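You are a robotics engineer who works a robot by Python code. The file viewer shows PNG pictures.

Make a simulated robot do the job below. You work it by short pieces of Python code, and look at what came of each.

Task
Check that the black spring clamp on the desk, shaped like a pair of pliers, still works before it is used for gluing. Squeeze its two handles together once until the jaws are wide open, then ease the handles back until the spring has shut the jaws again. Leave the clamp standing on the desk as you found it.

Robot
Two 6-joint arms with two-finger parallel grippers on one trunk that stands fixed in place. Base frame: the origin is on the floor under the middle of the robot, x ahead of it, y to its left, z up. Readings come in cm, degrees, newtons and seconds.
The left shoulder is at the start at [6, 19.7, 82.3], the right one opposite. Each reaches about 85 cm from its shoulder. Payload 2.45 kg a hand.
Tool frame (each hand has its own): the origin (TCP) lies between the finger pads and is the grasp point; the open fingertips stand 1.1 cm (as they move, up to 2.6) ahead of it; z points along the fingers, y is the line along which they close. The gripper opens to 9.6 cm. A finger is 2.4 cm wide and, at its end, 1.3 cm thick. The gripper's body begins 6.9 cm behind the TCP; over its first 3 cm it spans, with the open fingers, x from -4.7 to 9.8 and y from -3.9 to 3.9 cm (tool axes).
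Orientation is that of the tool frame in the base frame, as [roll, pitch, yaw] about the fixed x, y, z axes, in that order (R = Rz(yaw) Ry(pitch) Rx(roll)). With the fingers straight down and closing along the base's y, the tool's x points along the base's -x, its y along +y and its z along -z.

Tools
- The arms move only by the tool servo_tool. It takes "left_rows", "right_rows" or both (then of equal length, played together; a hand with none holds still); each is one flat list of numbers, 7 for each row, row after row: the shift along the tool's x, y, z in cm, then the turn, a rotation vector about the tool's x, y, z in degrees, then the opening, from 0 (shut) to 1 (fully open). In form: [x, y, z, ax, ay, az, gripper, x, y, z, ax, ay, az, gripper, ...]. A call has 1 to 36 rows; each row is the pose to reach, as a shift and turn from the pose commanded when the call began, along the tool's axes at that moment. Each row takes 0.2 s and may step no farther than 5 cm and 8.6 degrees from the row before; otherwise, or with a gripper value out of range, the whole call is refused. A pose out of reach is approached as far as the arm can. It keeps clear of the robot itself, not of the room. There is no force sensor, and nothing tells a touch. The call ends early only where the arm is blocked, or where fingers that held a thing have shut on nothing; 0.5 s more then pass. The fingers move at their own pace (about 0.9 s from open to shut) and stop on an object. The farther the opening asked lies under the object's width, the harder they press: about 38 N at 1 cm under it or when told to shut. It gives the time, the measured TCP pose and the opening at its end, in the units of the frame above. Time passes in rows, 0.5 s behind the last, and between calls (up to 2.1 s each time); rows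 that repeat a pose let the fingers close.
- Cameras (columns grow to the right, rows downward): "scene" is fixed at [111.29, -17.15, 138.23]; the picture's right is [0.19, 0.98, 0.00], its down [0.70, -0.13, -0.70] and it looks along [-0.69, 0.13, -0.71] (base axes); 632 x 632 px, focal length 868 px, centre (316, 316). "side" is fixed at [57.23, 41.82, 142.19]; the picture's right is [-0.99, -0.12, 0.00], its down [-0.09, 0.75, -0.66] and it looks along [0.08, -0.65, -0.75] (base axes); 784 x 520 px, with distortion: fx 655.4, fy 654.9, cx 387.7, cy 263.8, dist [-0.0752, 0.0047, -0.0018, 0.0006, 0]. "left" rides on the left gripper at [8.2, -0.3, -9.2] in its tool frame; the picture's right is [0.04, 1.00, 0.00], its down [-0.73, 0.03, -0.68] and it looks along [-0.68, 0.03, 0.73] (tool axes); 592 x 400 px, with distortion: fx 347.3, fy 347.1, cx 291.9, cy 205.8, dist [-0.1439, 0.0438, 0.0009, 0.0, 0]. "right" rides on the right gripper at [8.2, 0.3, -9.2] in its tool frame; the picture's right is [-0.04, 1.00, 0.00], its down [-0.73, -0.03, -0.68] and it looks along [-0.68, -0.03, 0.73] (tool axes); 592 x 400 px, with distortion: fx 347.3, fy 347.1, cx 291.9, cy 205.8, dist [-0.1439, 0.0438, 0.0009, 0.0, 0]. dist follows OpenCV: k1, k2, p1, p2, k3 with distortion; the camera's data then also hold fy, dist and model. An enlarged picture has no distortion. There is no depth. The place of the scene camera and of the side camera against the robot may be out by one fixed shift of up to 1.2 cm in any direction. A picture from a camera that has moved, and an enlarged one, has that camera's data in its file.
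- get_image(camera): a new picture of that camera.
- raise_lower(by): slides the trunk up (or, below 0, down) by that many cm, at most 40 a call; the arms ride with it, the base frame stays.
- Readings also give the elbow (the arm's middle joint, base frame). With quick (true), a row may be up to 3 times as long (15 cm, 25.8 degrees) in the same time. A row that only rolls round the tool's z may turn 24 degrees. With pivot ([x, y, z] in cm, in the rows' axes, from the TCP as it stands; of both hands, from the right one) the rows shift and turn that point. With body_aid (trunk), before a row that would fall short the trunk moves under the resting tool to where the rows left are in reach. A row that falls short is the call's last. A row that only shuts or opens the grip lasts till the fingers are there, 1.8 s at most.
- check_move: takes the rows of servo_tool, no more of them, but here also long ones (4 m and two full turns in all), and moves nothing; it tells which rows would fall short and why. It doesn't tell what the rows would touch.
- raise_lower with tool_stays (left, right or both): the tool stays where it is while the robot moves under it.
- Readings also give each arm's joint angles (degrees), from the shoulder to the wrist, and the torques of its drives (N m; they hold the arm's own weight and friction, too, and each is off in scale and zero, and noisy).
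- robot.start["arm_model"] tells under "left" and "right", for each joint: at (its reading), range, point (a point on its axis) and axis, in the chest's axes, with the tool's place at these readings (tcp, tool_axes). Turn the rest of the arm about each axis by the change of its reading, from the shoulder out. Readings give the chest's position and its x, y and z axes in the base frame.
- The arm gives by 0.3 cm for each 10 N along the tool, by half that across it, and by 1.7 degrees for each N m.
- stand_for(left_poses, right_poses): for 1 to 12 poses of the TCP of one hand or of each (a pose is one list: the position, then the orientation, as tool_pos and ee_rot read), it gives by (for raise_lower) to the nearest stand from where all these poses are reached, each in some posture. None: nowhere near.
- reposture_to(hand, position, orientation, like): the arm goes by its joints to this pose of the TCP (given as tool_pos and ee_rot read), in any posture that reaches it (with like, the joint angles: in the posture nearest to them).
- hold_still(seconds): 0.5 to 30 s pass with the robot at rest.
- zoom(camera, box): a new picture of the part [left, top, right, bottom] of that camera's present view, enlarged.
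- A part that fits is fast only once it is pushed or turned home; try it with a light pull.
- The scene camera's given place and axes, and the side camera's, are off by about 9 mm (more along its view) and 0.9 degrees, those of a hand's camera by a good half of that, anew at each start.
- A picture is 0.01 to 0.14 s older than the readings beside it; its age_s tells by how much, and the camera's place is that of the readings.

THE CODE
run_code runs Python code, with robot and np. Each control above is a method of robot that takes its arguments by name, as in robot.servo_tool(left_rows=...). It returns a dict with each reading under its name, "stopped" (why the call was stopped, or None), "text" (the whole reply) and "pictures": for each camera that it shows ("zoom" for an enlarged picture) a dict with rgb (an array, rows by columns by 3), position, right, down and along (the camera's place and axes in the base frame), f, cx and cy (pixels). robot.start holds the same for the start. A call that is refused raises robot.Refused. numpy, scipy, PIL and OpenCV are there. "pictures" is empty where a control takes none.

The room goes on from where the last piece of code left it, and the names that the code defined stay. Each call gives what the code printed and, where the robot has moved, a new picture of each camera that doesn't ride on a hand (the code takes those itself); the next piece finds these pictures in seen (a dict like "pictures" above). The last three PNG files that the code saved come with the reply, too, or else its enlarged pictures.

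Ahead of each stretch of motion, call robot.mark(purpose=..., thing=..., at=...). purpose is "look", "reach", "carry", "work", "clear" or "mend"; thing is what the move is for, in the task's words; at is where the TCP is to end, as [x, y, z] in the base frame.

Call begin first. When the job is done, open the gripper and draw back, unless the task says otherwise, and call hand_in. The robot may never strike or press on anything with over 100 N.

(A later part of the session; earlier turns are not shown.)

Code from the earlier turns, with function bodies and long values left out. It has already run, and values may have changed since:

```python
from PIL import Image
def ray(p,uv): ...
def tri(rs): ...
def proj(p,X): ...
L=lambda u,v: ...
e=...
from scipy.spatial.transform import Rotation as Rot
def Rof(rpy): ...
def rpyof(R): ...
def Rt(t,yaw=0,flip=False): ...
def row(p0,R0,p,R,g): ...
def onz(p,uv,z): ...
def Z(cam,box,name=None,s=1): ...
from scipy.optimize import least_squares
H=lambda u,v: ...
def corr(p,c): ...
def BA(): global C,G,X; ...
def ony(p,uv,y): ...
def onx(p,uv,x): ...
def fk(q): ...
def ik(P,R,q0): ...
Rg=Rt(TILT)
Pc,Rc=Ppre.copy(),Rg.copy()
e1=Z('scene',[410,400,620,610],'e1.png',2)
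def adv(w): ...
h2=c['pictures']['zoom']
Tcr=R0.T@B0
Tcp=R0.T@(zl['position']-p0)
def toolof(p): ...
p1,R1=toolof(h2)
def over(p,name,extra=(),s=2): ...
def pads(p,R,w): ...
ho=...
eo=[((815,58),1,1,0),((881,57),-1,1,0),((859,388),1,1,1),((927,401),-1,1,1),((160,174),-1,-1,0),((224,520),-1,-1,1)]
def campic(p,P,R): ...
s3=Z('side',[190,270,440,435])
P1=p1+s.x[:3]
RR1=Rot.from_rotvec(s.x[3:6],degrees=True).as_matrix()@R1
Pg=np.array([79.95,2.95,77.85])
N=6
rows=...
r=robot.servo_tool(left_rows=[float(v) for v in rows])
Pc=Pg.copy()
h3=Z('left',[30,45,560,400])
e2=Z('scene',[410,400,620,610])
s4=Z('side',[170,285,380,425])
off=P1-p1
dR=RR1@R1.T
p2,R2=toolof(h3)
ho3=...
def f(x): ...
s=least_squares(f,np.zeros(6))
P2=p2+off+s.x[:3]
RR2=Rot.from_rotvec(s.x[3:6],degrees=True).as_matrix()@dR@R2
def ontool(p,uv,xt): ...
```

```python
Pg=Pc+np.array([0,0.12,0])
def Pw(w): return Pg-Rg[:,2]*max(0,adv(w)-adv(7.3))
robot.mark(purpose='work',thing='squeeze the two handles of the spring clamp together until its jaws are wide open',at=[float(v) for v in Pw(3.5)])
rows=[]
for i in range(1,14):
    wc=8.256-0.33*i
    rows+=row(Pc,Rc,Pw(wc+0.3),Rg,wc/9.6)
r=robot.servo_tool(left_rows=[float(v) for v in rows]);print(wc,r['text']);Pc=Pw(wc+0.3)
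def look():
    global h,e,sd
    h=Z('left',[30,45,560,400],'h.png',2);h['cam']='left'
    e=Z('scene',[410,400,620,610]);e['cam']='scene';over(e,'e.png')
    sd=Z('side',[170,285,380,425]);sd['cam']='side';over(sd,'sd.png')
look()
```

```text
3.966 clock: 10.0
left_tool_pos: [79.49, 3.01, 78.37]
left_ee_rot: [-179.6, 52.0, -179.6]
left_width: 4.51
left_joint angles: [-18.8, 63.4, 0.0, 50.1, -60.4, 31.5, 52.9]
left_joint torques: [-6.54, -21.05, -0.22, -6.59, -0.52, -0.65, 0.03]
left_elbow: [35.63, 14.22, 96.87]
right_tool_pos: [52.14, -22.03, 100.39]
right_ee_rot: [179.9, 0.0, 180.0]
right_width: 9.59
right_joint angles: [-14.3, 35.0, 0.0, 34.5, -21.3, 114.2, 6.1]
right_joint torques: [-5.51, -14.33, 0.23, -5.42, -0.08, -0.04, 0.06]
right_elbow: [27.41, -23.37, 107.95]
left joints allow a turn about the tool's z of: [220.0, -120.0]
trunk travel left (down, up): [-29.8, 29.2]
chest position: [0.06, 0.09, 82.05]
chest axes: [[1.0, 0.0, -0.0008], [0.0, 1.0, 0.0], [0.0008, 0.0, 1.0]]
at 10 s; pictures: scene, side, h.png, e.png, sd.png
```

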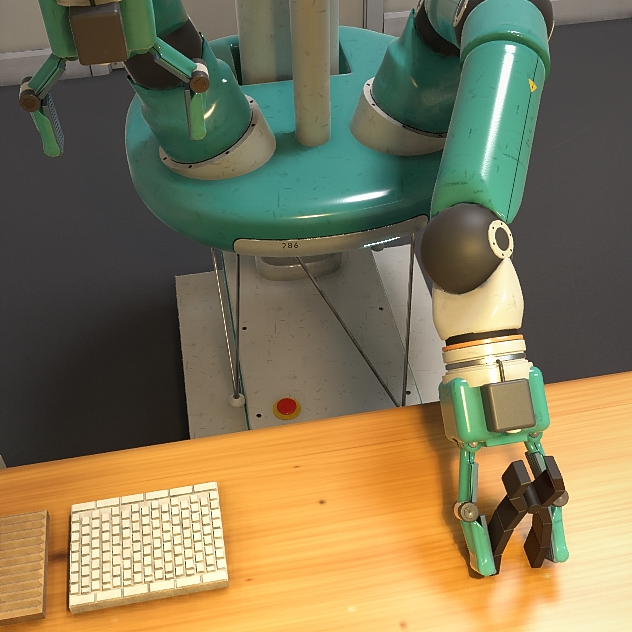

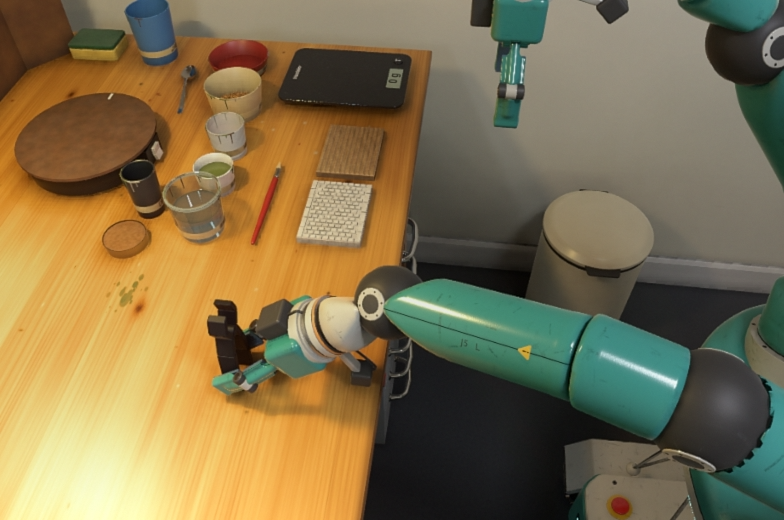

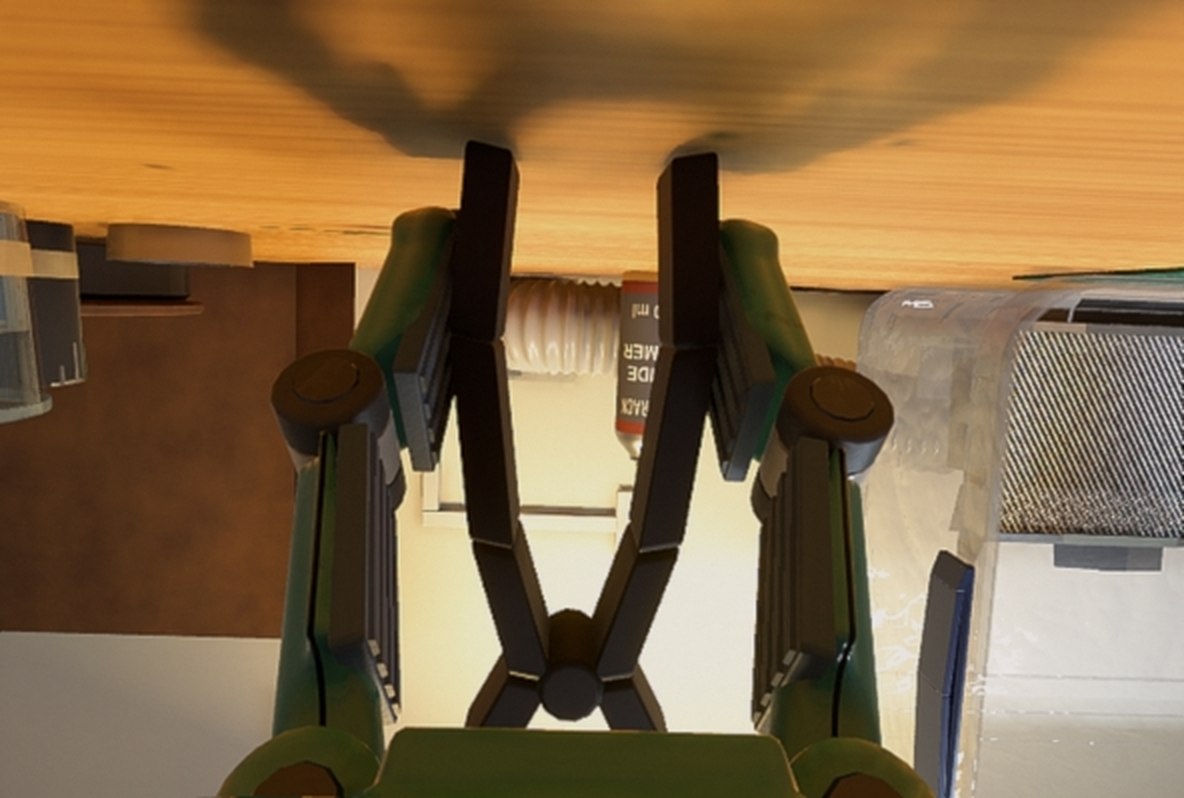

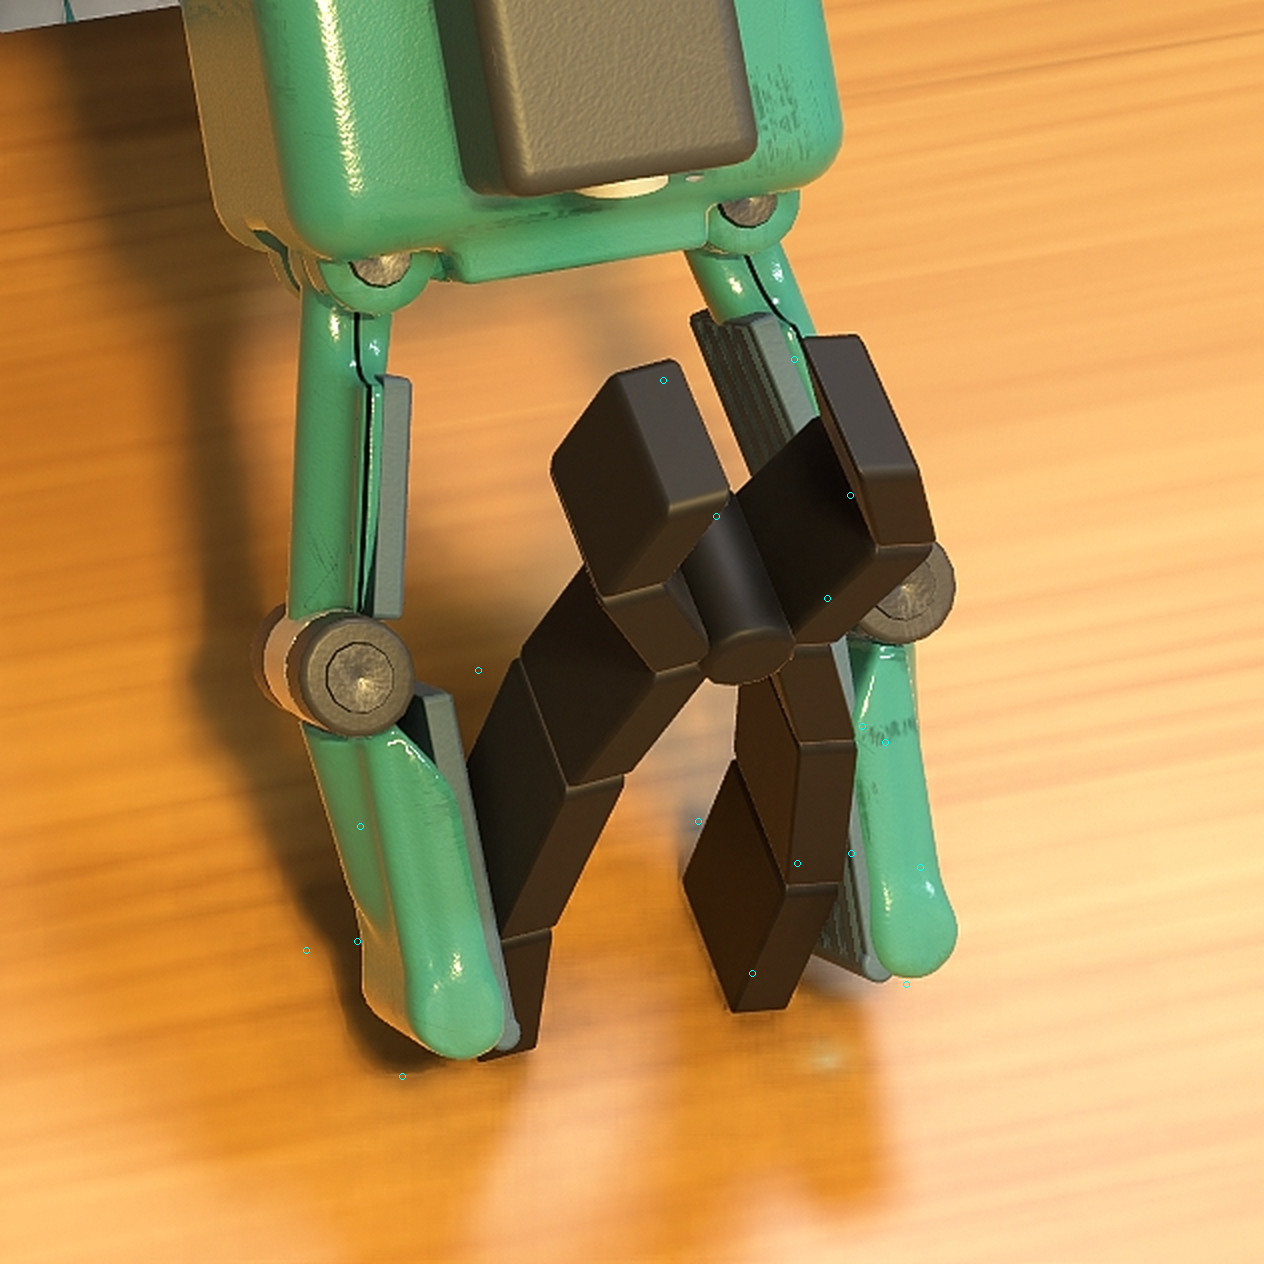

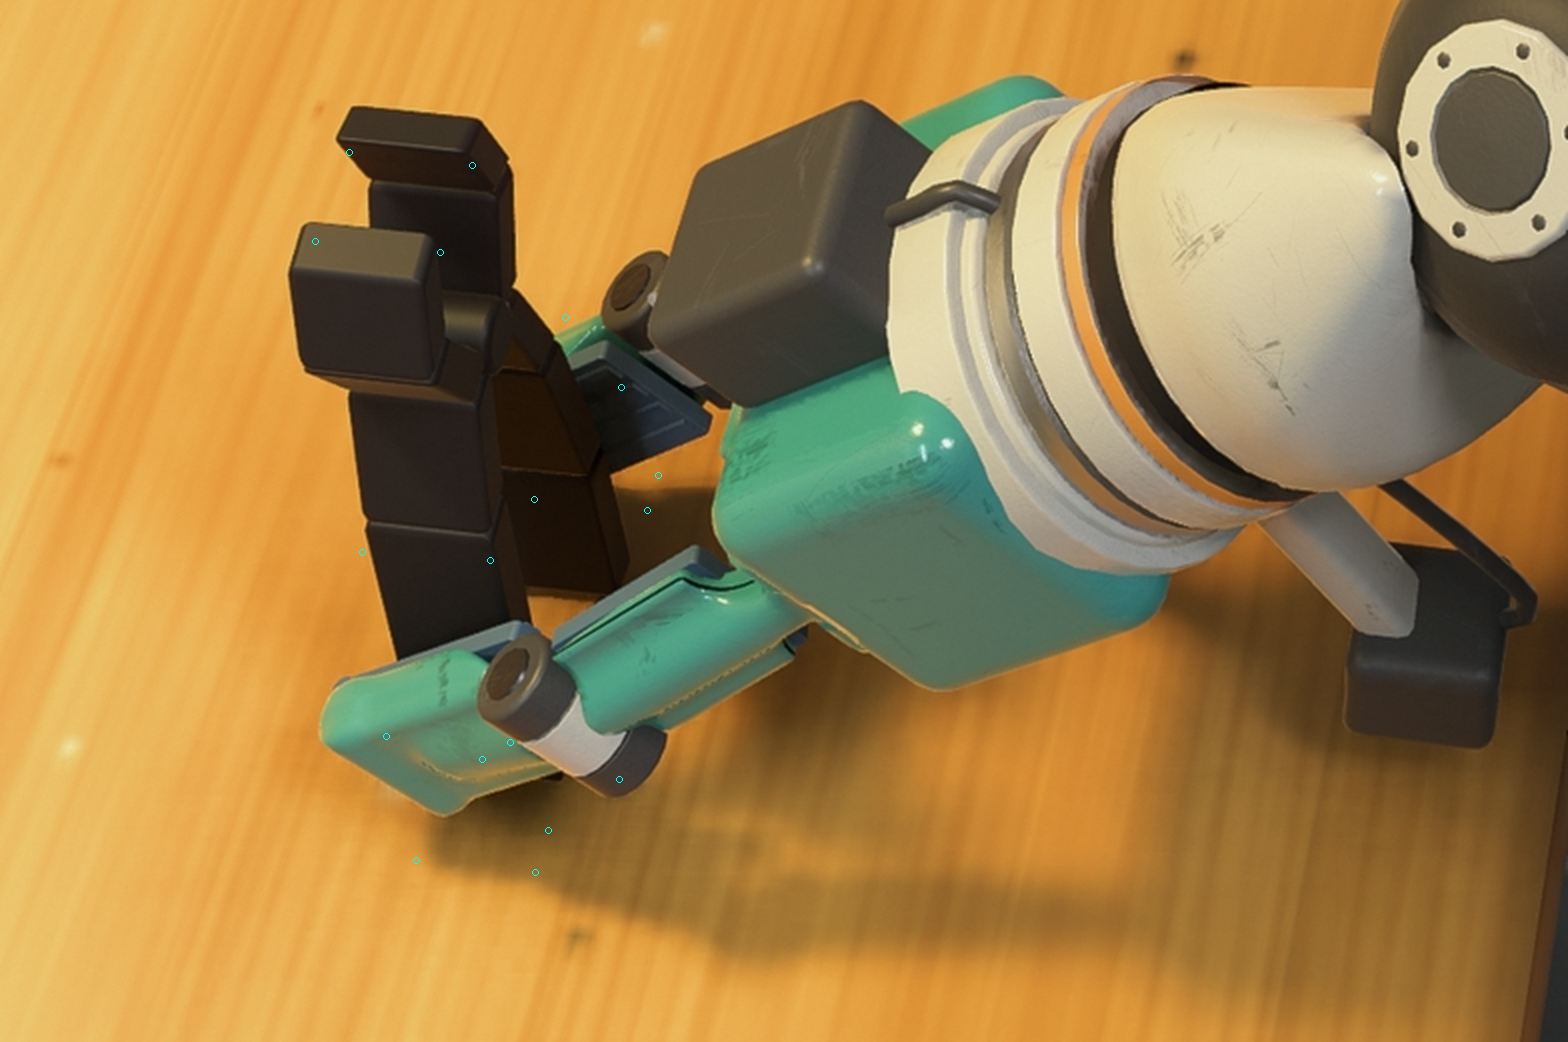

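```python
rows=[]
for i in range(1,7):
    wc=3.966-0.33*i
    rows+=row(Pc,Rc,Pw(wc+0.5),Rg,wc/9.6)
r=robot.servo_tool(left_rows=[float(v) for v in rows]);print(wc,r['stopped'],r['text']);Pc=Pw(wc+0.5)
look()
```

```text
1.9860000000000002 None clock: 11.4
left_tool_pos: [79.45, 2.98, 78.41]
left_ee_rot: [179.9, 51.9, -179.9]
left_width: 3.81
left_joint angles: [-19.0, 63.5, 0.0, 50.0, -60.3, 31.8, 52.7]
left_joint torques: [-6.51, -21.66, -0.04, -6.98, -0.47, -0.73, -0.06]
left_elbow: [35.75, 14.29, 96.78]
right_tool_pos: [52.14, -22.03, 100.39]
right_ee_rot: [179.9, 0.0, 180.0]
right_width: 9.59
right_joint angles: [-14.3, 35.0, 0.0, 34.5, -21.3, 114.2, 6.1]
right_joint torques: [-5.49, -14.33, 0.23, -5.32, -0.09, -0.05, 0.05]
right_elbow: [27.41, -23.37, 107.95]
left joints allow a turn about the tool's z of: [220.0, -120.0]
trunk travel left (down, up): [-29.8, 29.2]
chest position: [0.06, 0.09, 82.05]
chest axes: [[1.0, 0.0, -0.0009], [0.0, 1.0, 0.0], [0.0009, 0.0, 1.0]]
at 11 s; pictures: scene, side, h.png, e.png, sd.png
```

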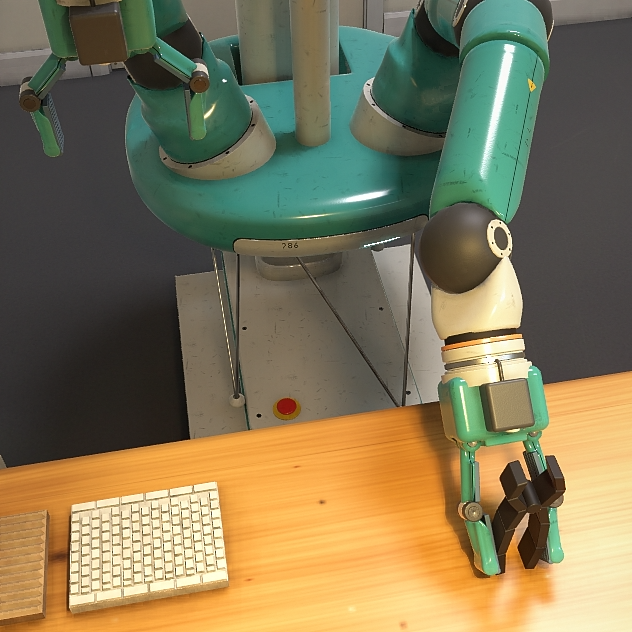

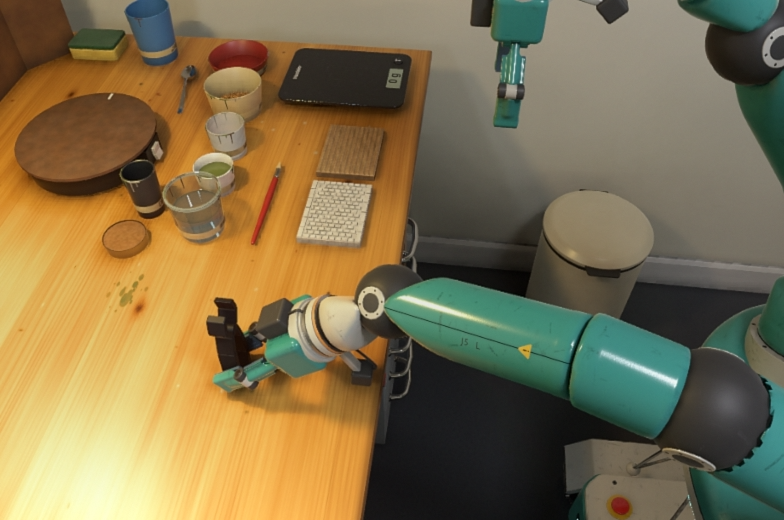

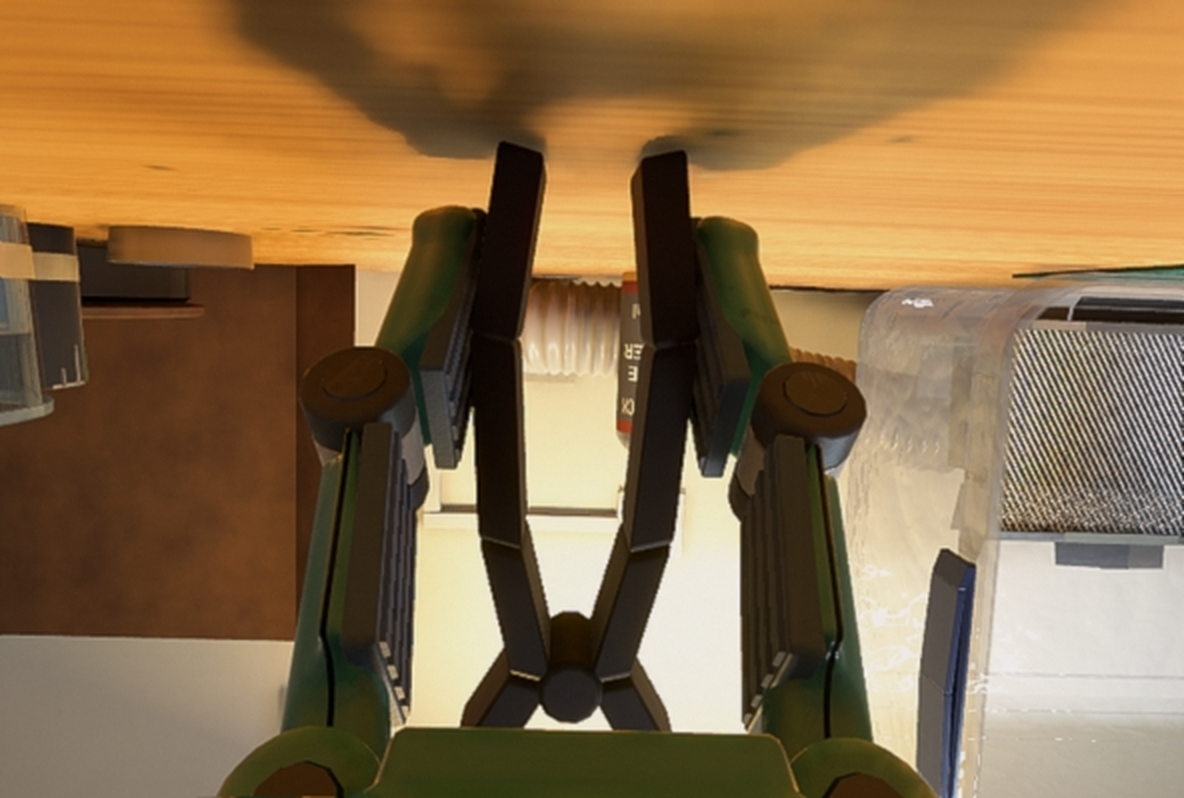

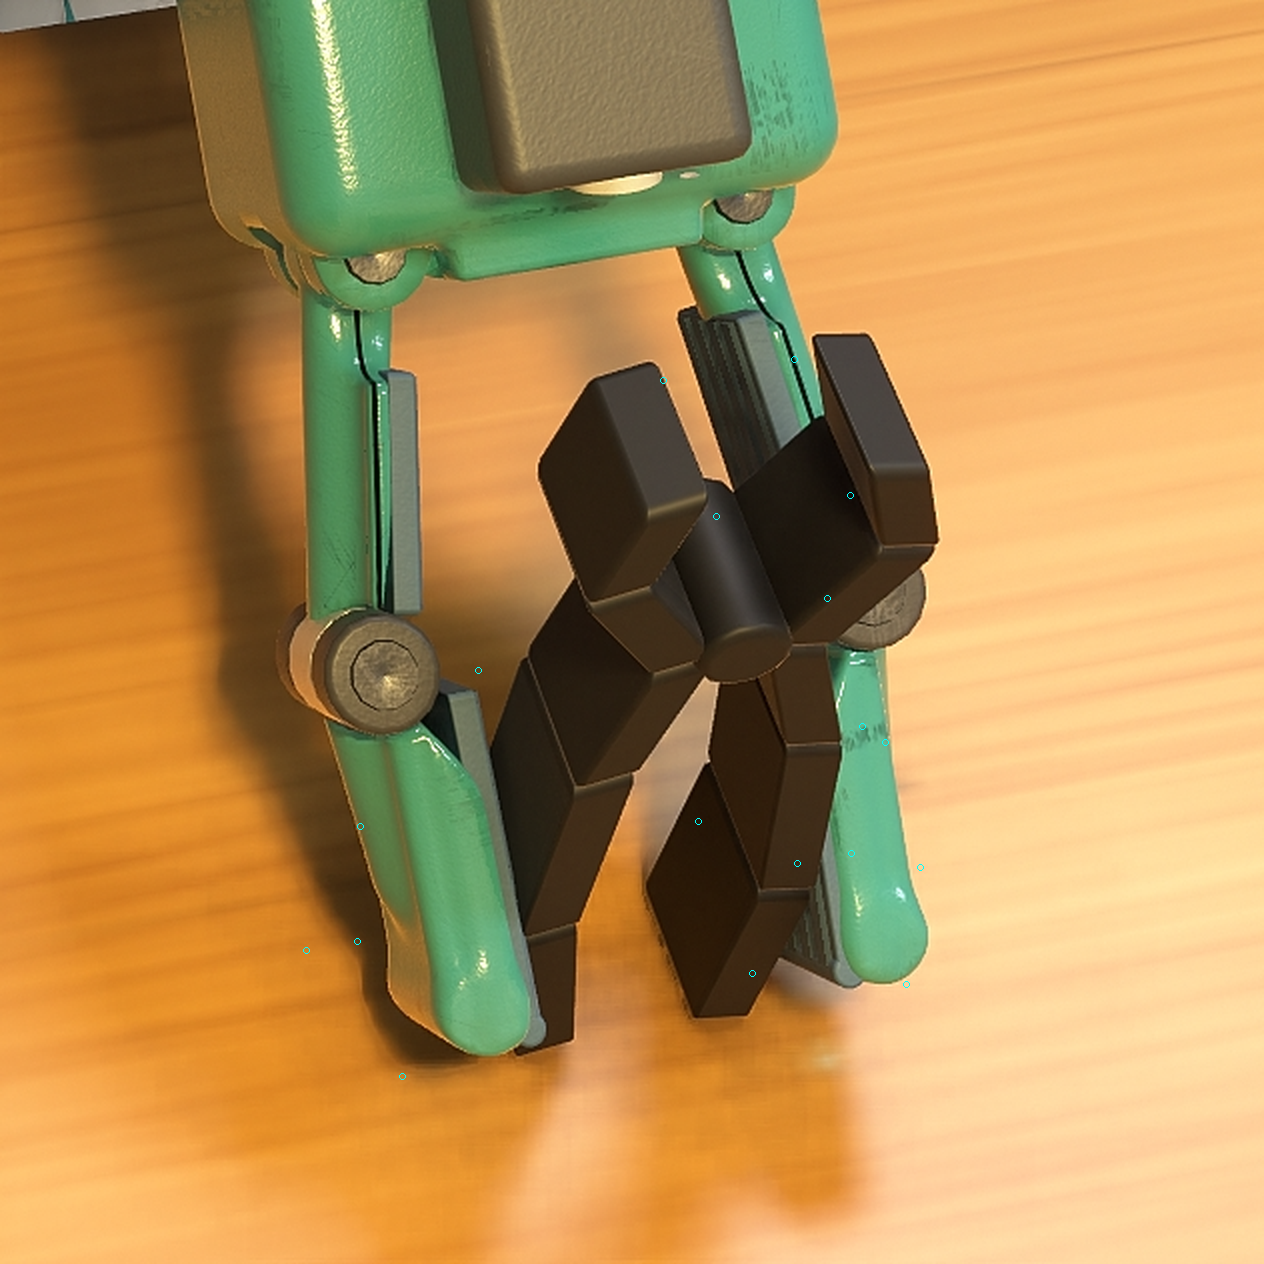

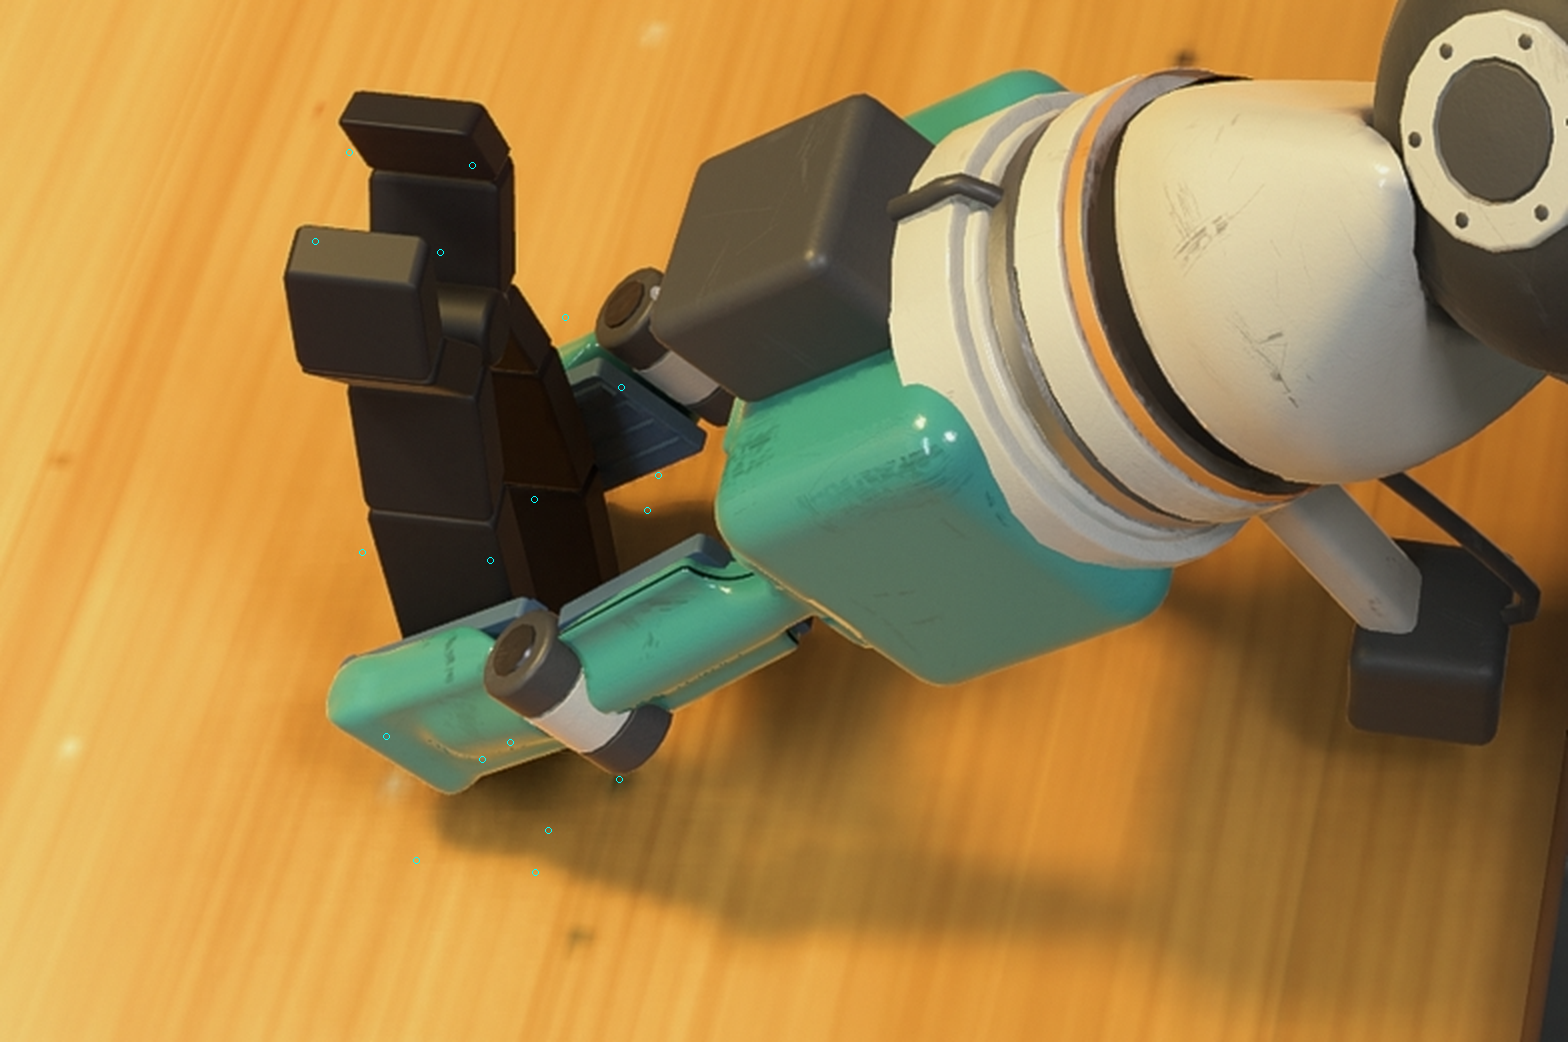

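```python
ce,cs=corr(e,C['scene']),corr(sd,C['side'])
for n,a,b in (('jaw+ out +x',(926,468),(286,270)),('jaw+ out -x',(867,334),(415,281)),('jaw+ in -x',(813,335),(424,237)),('jaw- in -x',(655,362),(470,131)),('jaw- out +x',(648,514),(357,92)),('jaw- out -x',(594,378),(483,102)),('k2+ out +x',(840,745),(368,508))):
    x,er=tri([ray(ce,H(*a)),ray(cs,H(*b))]);print(n,x.round(2),er)
p3,R3=toolof(h);ch=campic(h,p3+(P2-p2),RR2@R2.T@R3)
for n,a,b in (('foot+ in -x',(645,888),(642,157)),('foot+ in +x',(696,1018),(631,179)),('foot- in +x',(574,1039),(547,176))):
    x,er=tri([ray(ce,H(*a)),ray(ch,H(*b))]);print(n,x.round(2),er)
```

```text
jaw+ out +x [80.97  4.49 87.34] [0.02, 0.02]
jaw+ out -x [79.12  4.48 87.37] [0.0, 0.0]
jaw+ in -x [79.13  3.82 87.53] [0.02, 0.02]
jaw- in -x [79.07  1.91 87.49] [0.03, 0.03]
jaw- out +x [80.93  1.25 87.31] [0.02, 0.02]
jaw- out -x [79.08  1.23 87.34] [0.0, 0.0]
k2+ out +x [80.97  4.53 81.4 ] [0.01, 0.01]
foot+ in -x [78.97  3.78 74.75] [0.02, 0.02]
foot+ in +x [80.89  3.77 74.78] [0.0, 0.0]
foot- in +x [80.88  2.13 74.78] [0.0, 0.0]
at 11 s; pictures: none, as the robot has not moved
```

```python
robot.mark(purpose='work',thing='ease the handles of the spring clamp back until the spring has shut the jaws',at=[float(v) for v in Pg])
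rows=[]
for wc in np.arange(2.9,8.3,0.33):
    rows+=row(Pc,Rc,Pw(max(3.0,wc+0.4)),Rg,wc/9.6)
r=robot.servo_tool(left_rows=[float(v) for v in rows]);print(wc,r['stopped'],r['text']);Pc=Pw(wc+0.4)
look()
```

```text
8.180000000000001 None clock: 15.2
left_tool_pos: [79.96, 3.16, 78.16]
left_ee_rot: [-179.7, 52.3, -179.7]
left_width: 8.22
left_joint angles: [-18.6, 64.6, 0.0, 48.3, -59.6, 31.5, 51.7]
left_joint torques: [-6.26, -21.41, 0.3, -6.47, -0.58, -0.77, 0.05]
left_elbow: [36.03, 13.94, 96.35]
right_tool_pos: [52.14, -22.03, 100.39]
right_ee_rot: [179.9, 0.0, 180.0]
right_width: 9.59
right_joint angles: [-14.3, 35.0, 0.0, 34.5, -21.3, 114.2, 6.1]
right_joint torques: [-5.51, -14.28, 0.24, -5.48, -0.09, -0.03, 0.07]
right_elbow: [27.41, -23.37, 107.95]
left joints allow a turn about the tool's z of: [220.0, -120.0]
trunk travel left (down, up): [-29.8, 29.2]
chest position: [0.06, 0.09, 82.05]
chest axes: [[1.0, 0.0, -0.0008], [0.0, 1.0, 0.0], [0.0008, 0.0, 1.0]]
at 15 s; pictures: scene, side, h.png, e.png, sd.png
```

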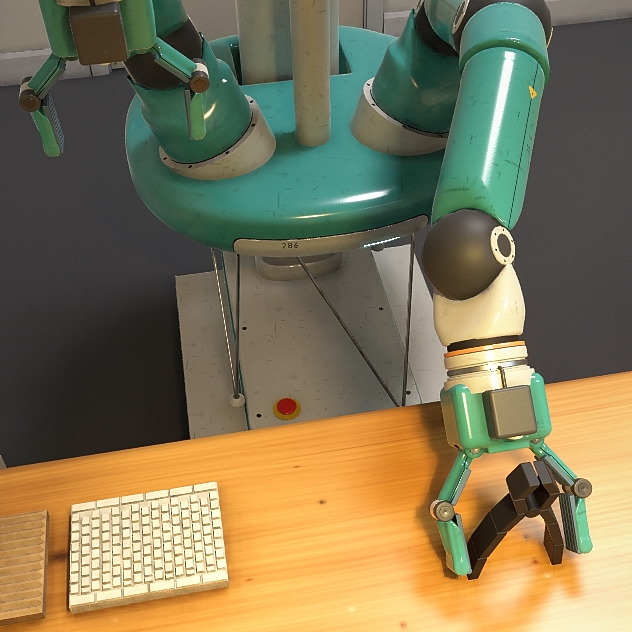

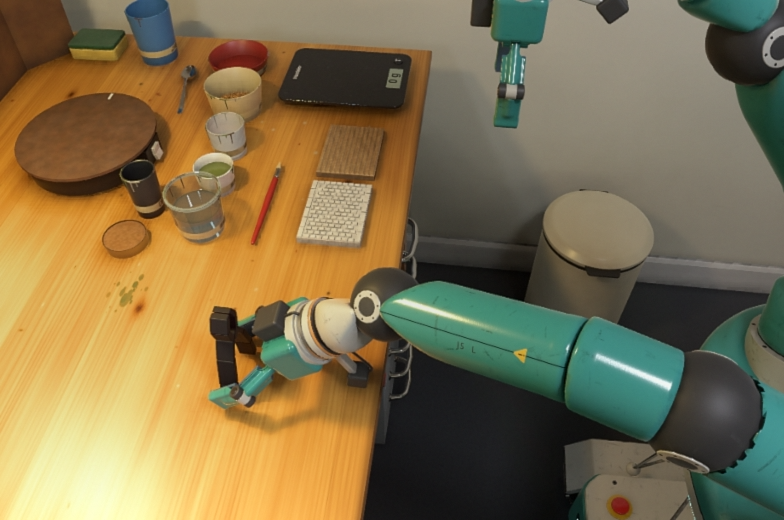

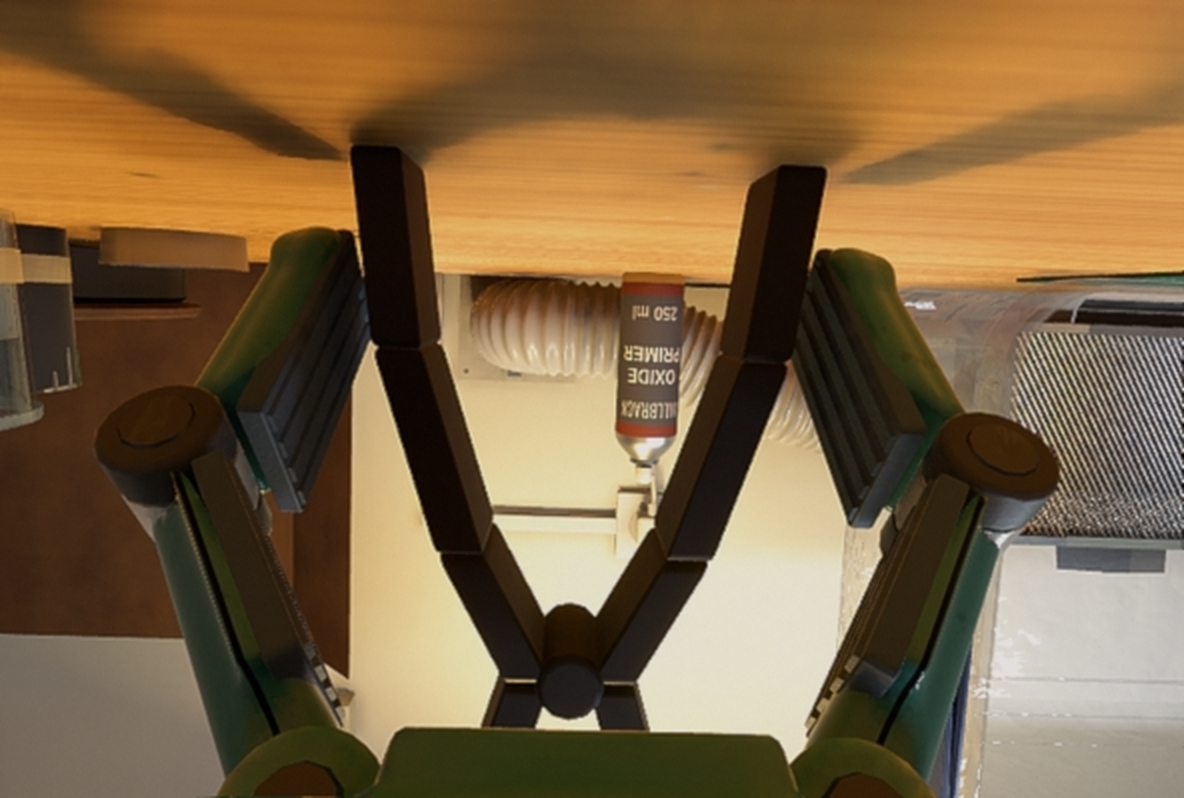

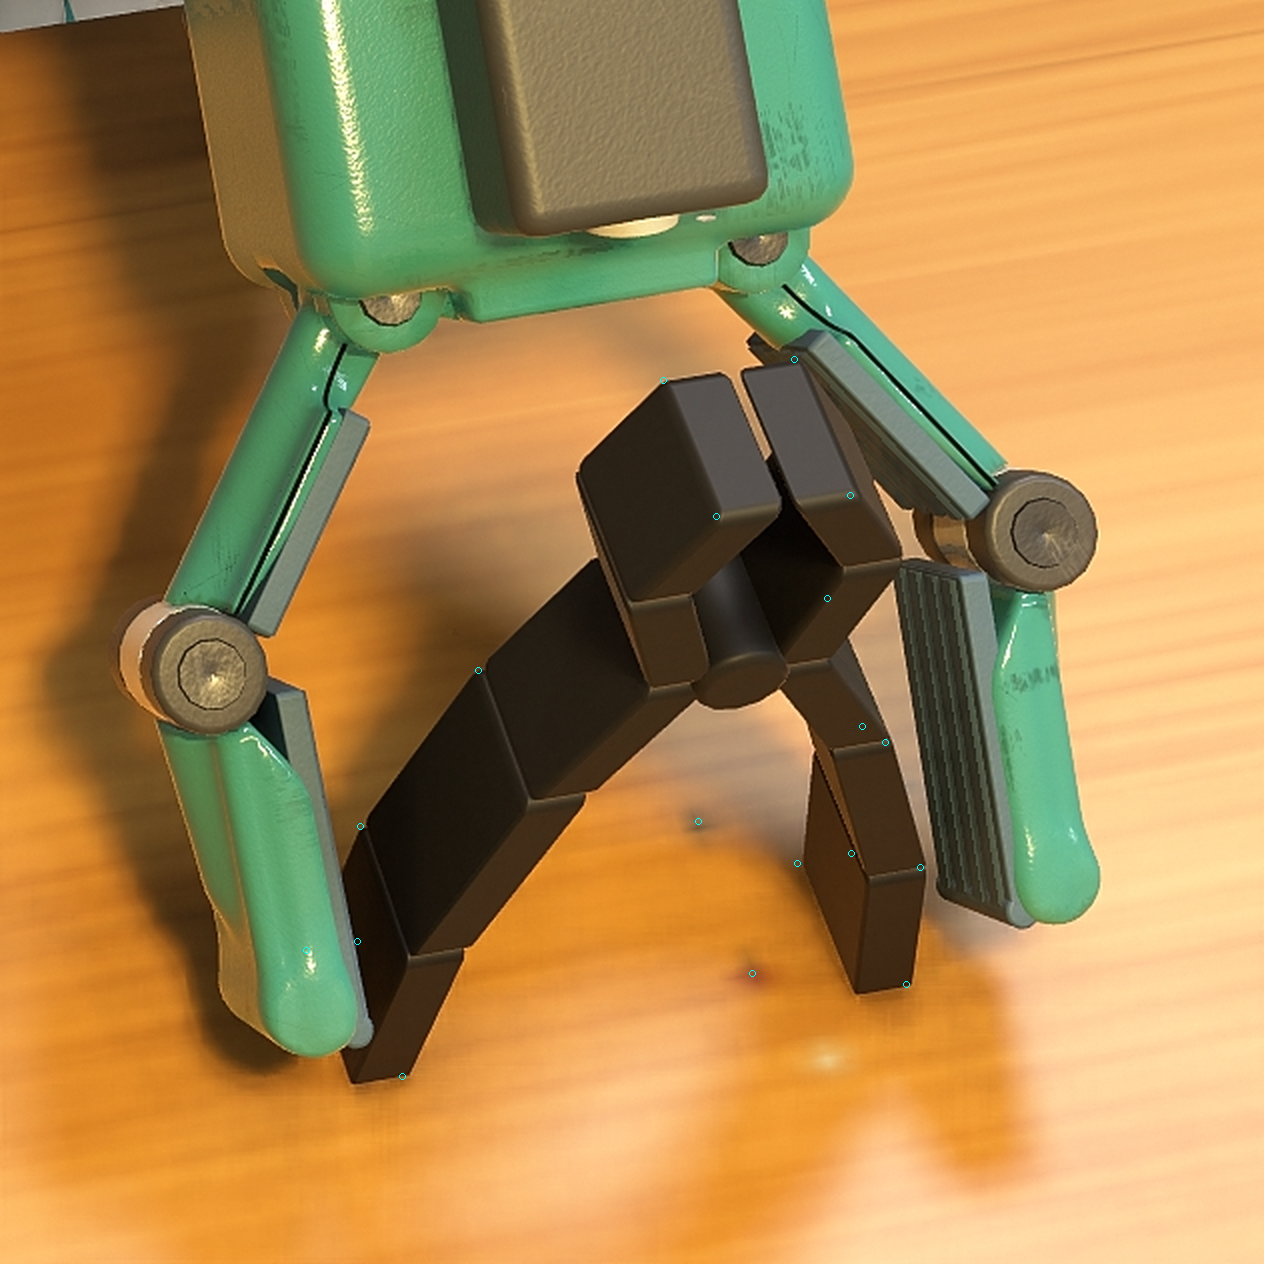

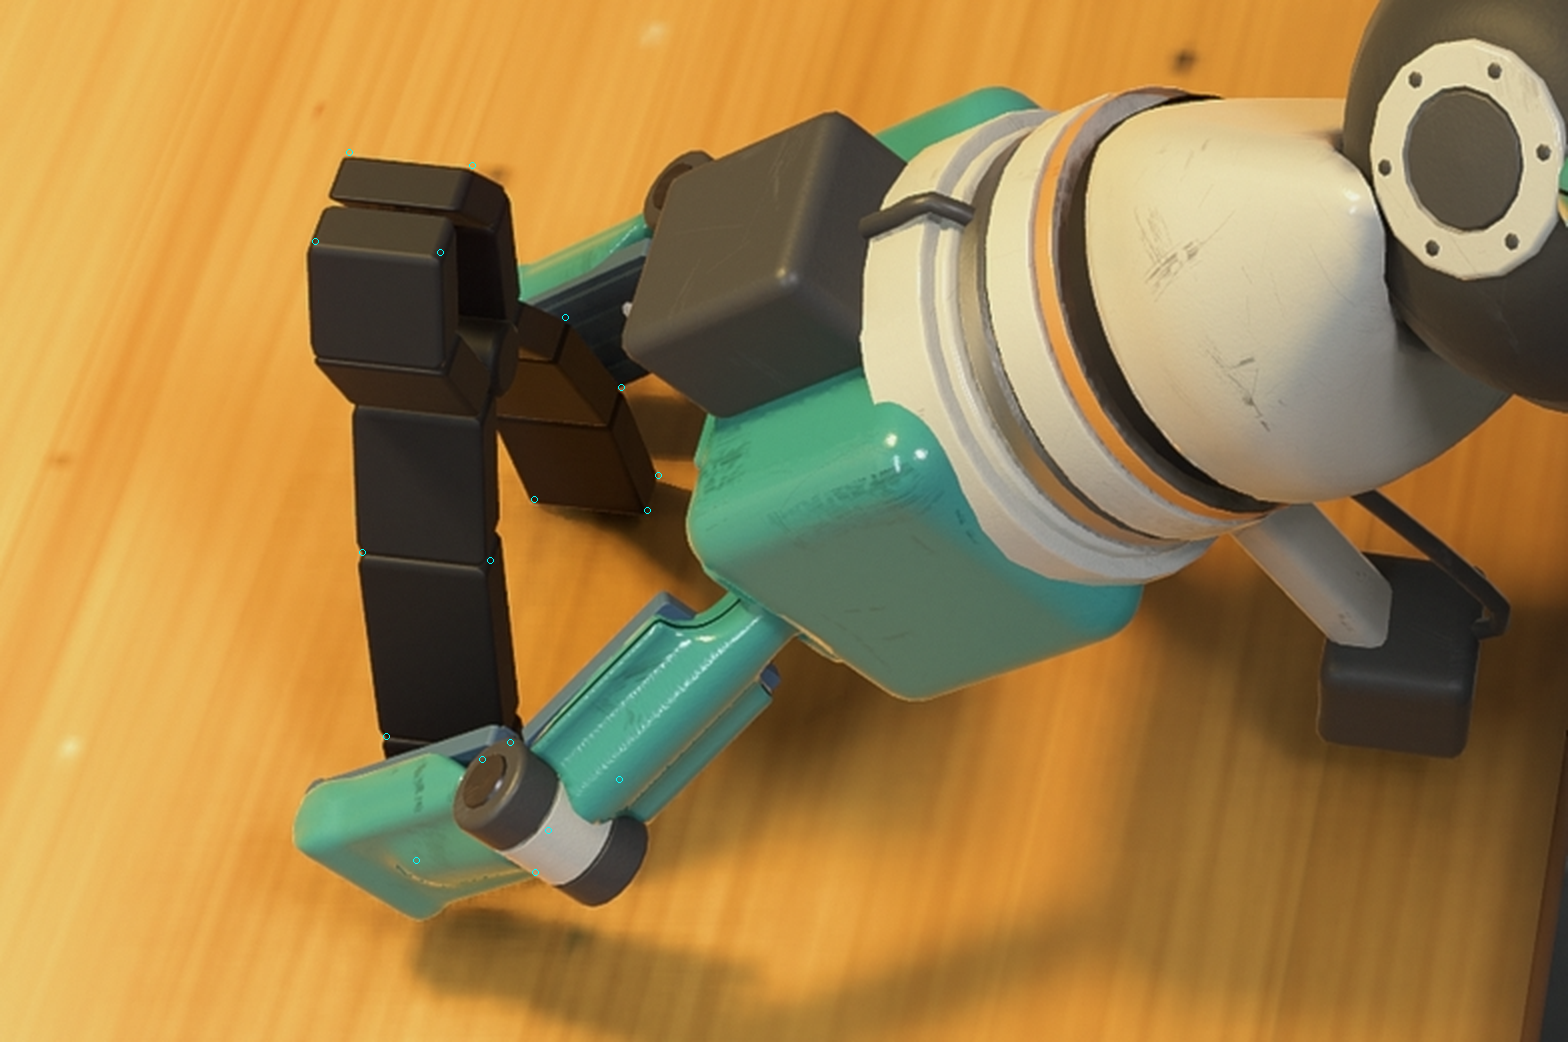

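```python
Pe=Pc-16*Rg[:,2]
robot.mark(purpose='clear',thing='the black spring clamp',at=[float(v) for v in Pe])
rows=[];N=9
for i in range(1,N+1):
    u=i/N;s=u*u*(3-2*u)
    rows+=row(Pc,Rc,Pc+(Pe-Pc)*s,Rg,1.0)
r=robot.servo_tool(left_rows=[float(v) for v in rows]);print(r['stopped'],r['left_tool_pos'],r['left_width']);Pc=Pe
e=Z('scene',[410,400,620,610]);e['cam']='scene';over(e,'e.png',s=1)
```

```text
None [67.18, 2.81, 88.24] 9.6
at 17 s; pictures: scene, side, e.png
```

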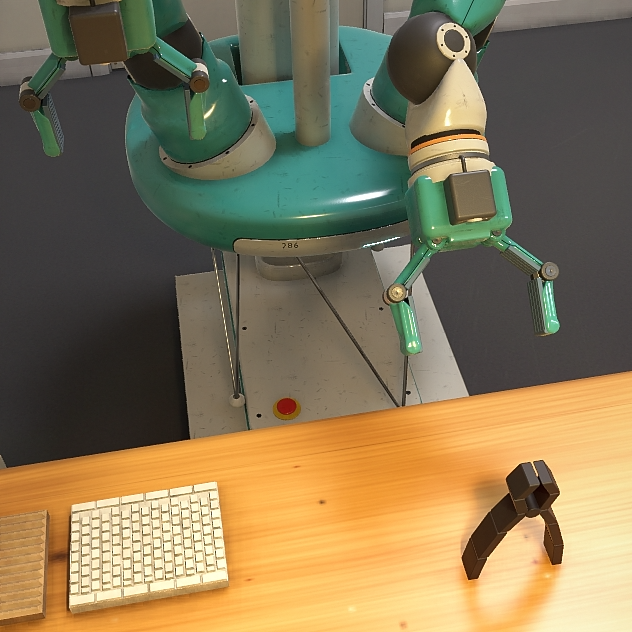

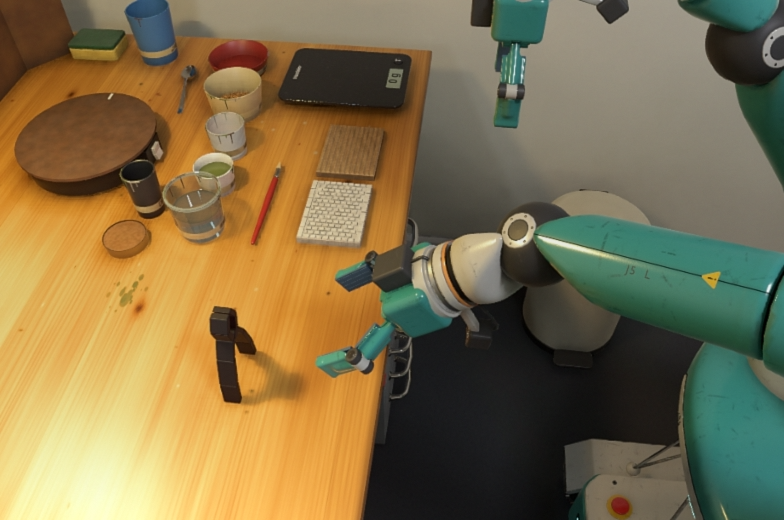

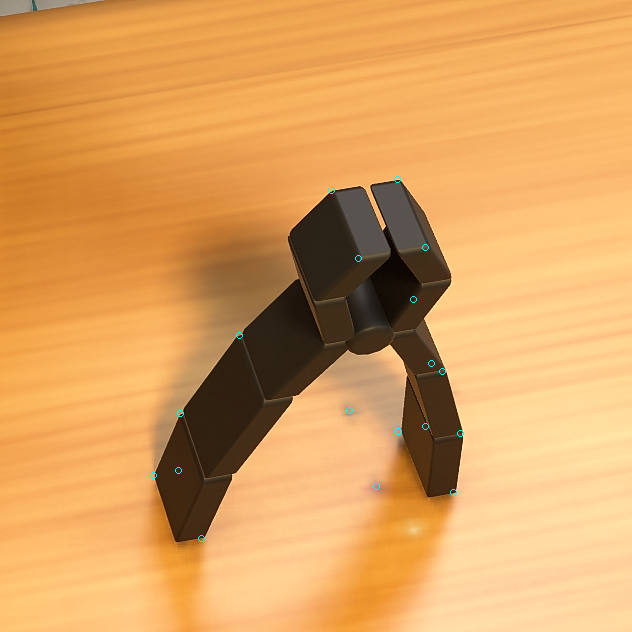

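Request:
hand_in()

```text
Handed in.
```

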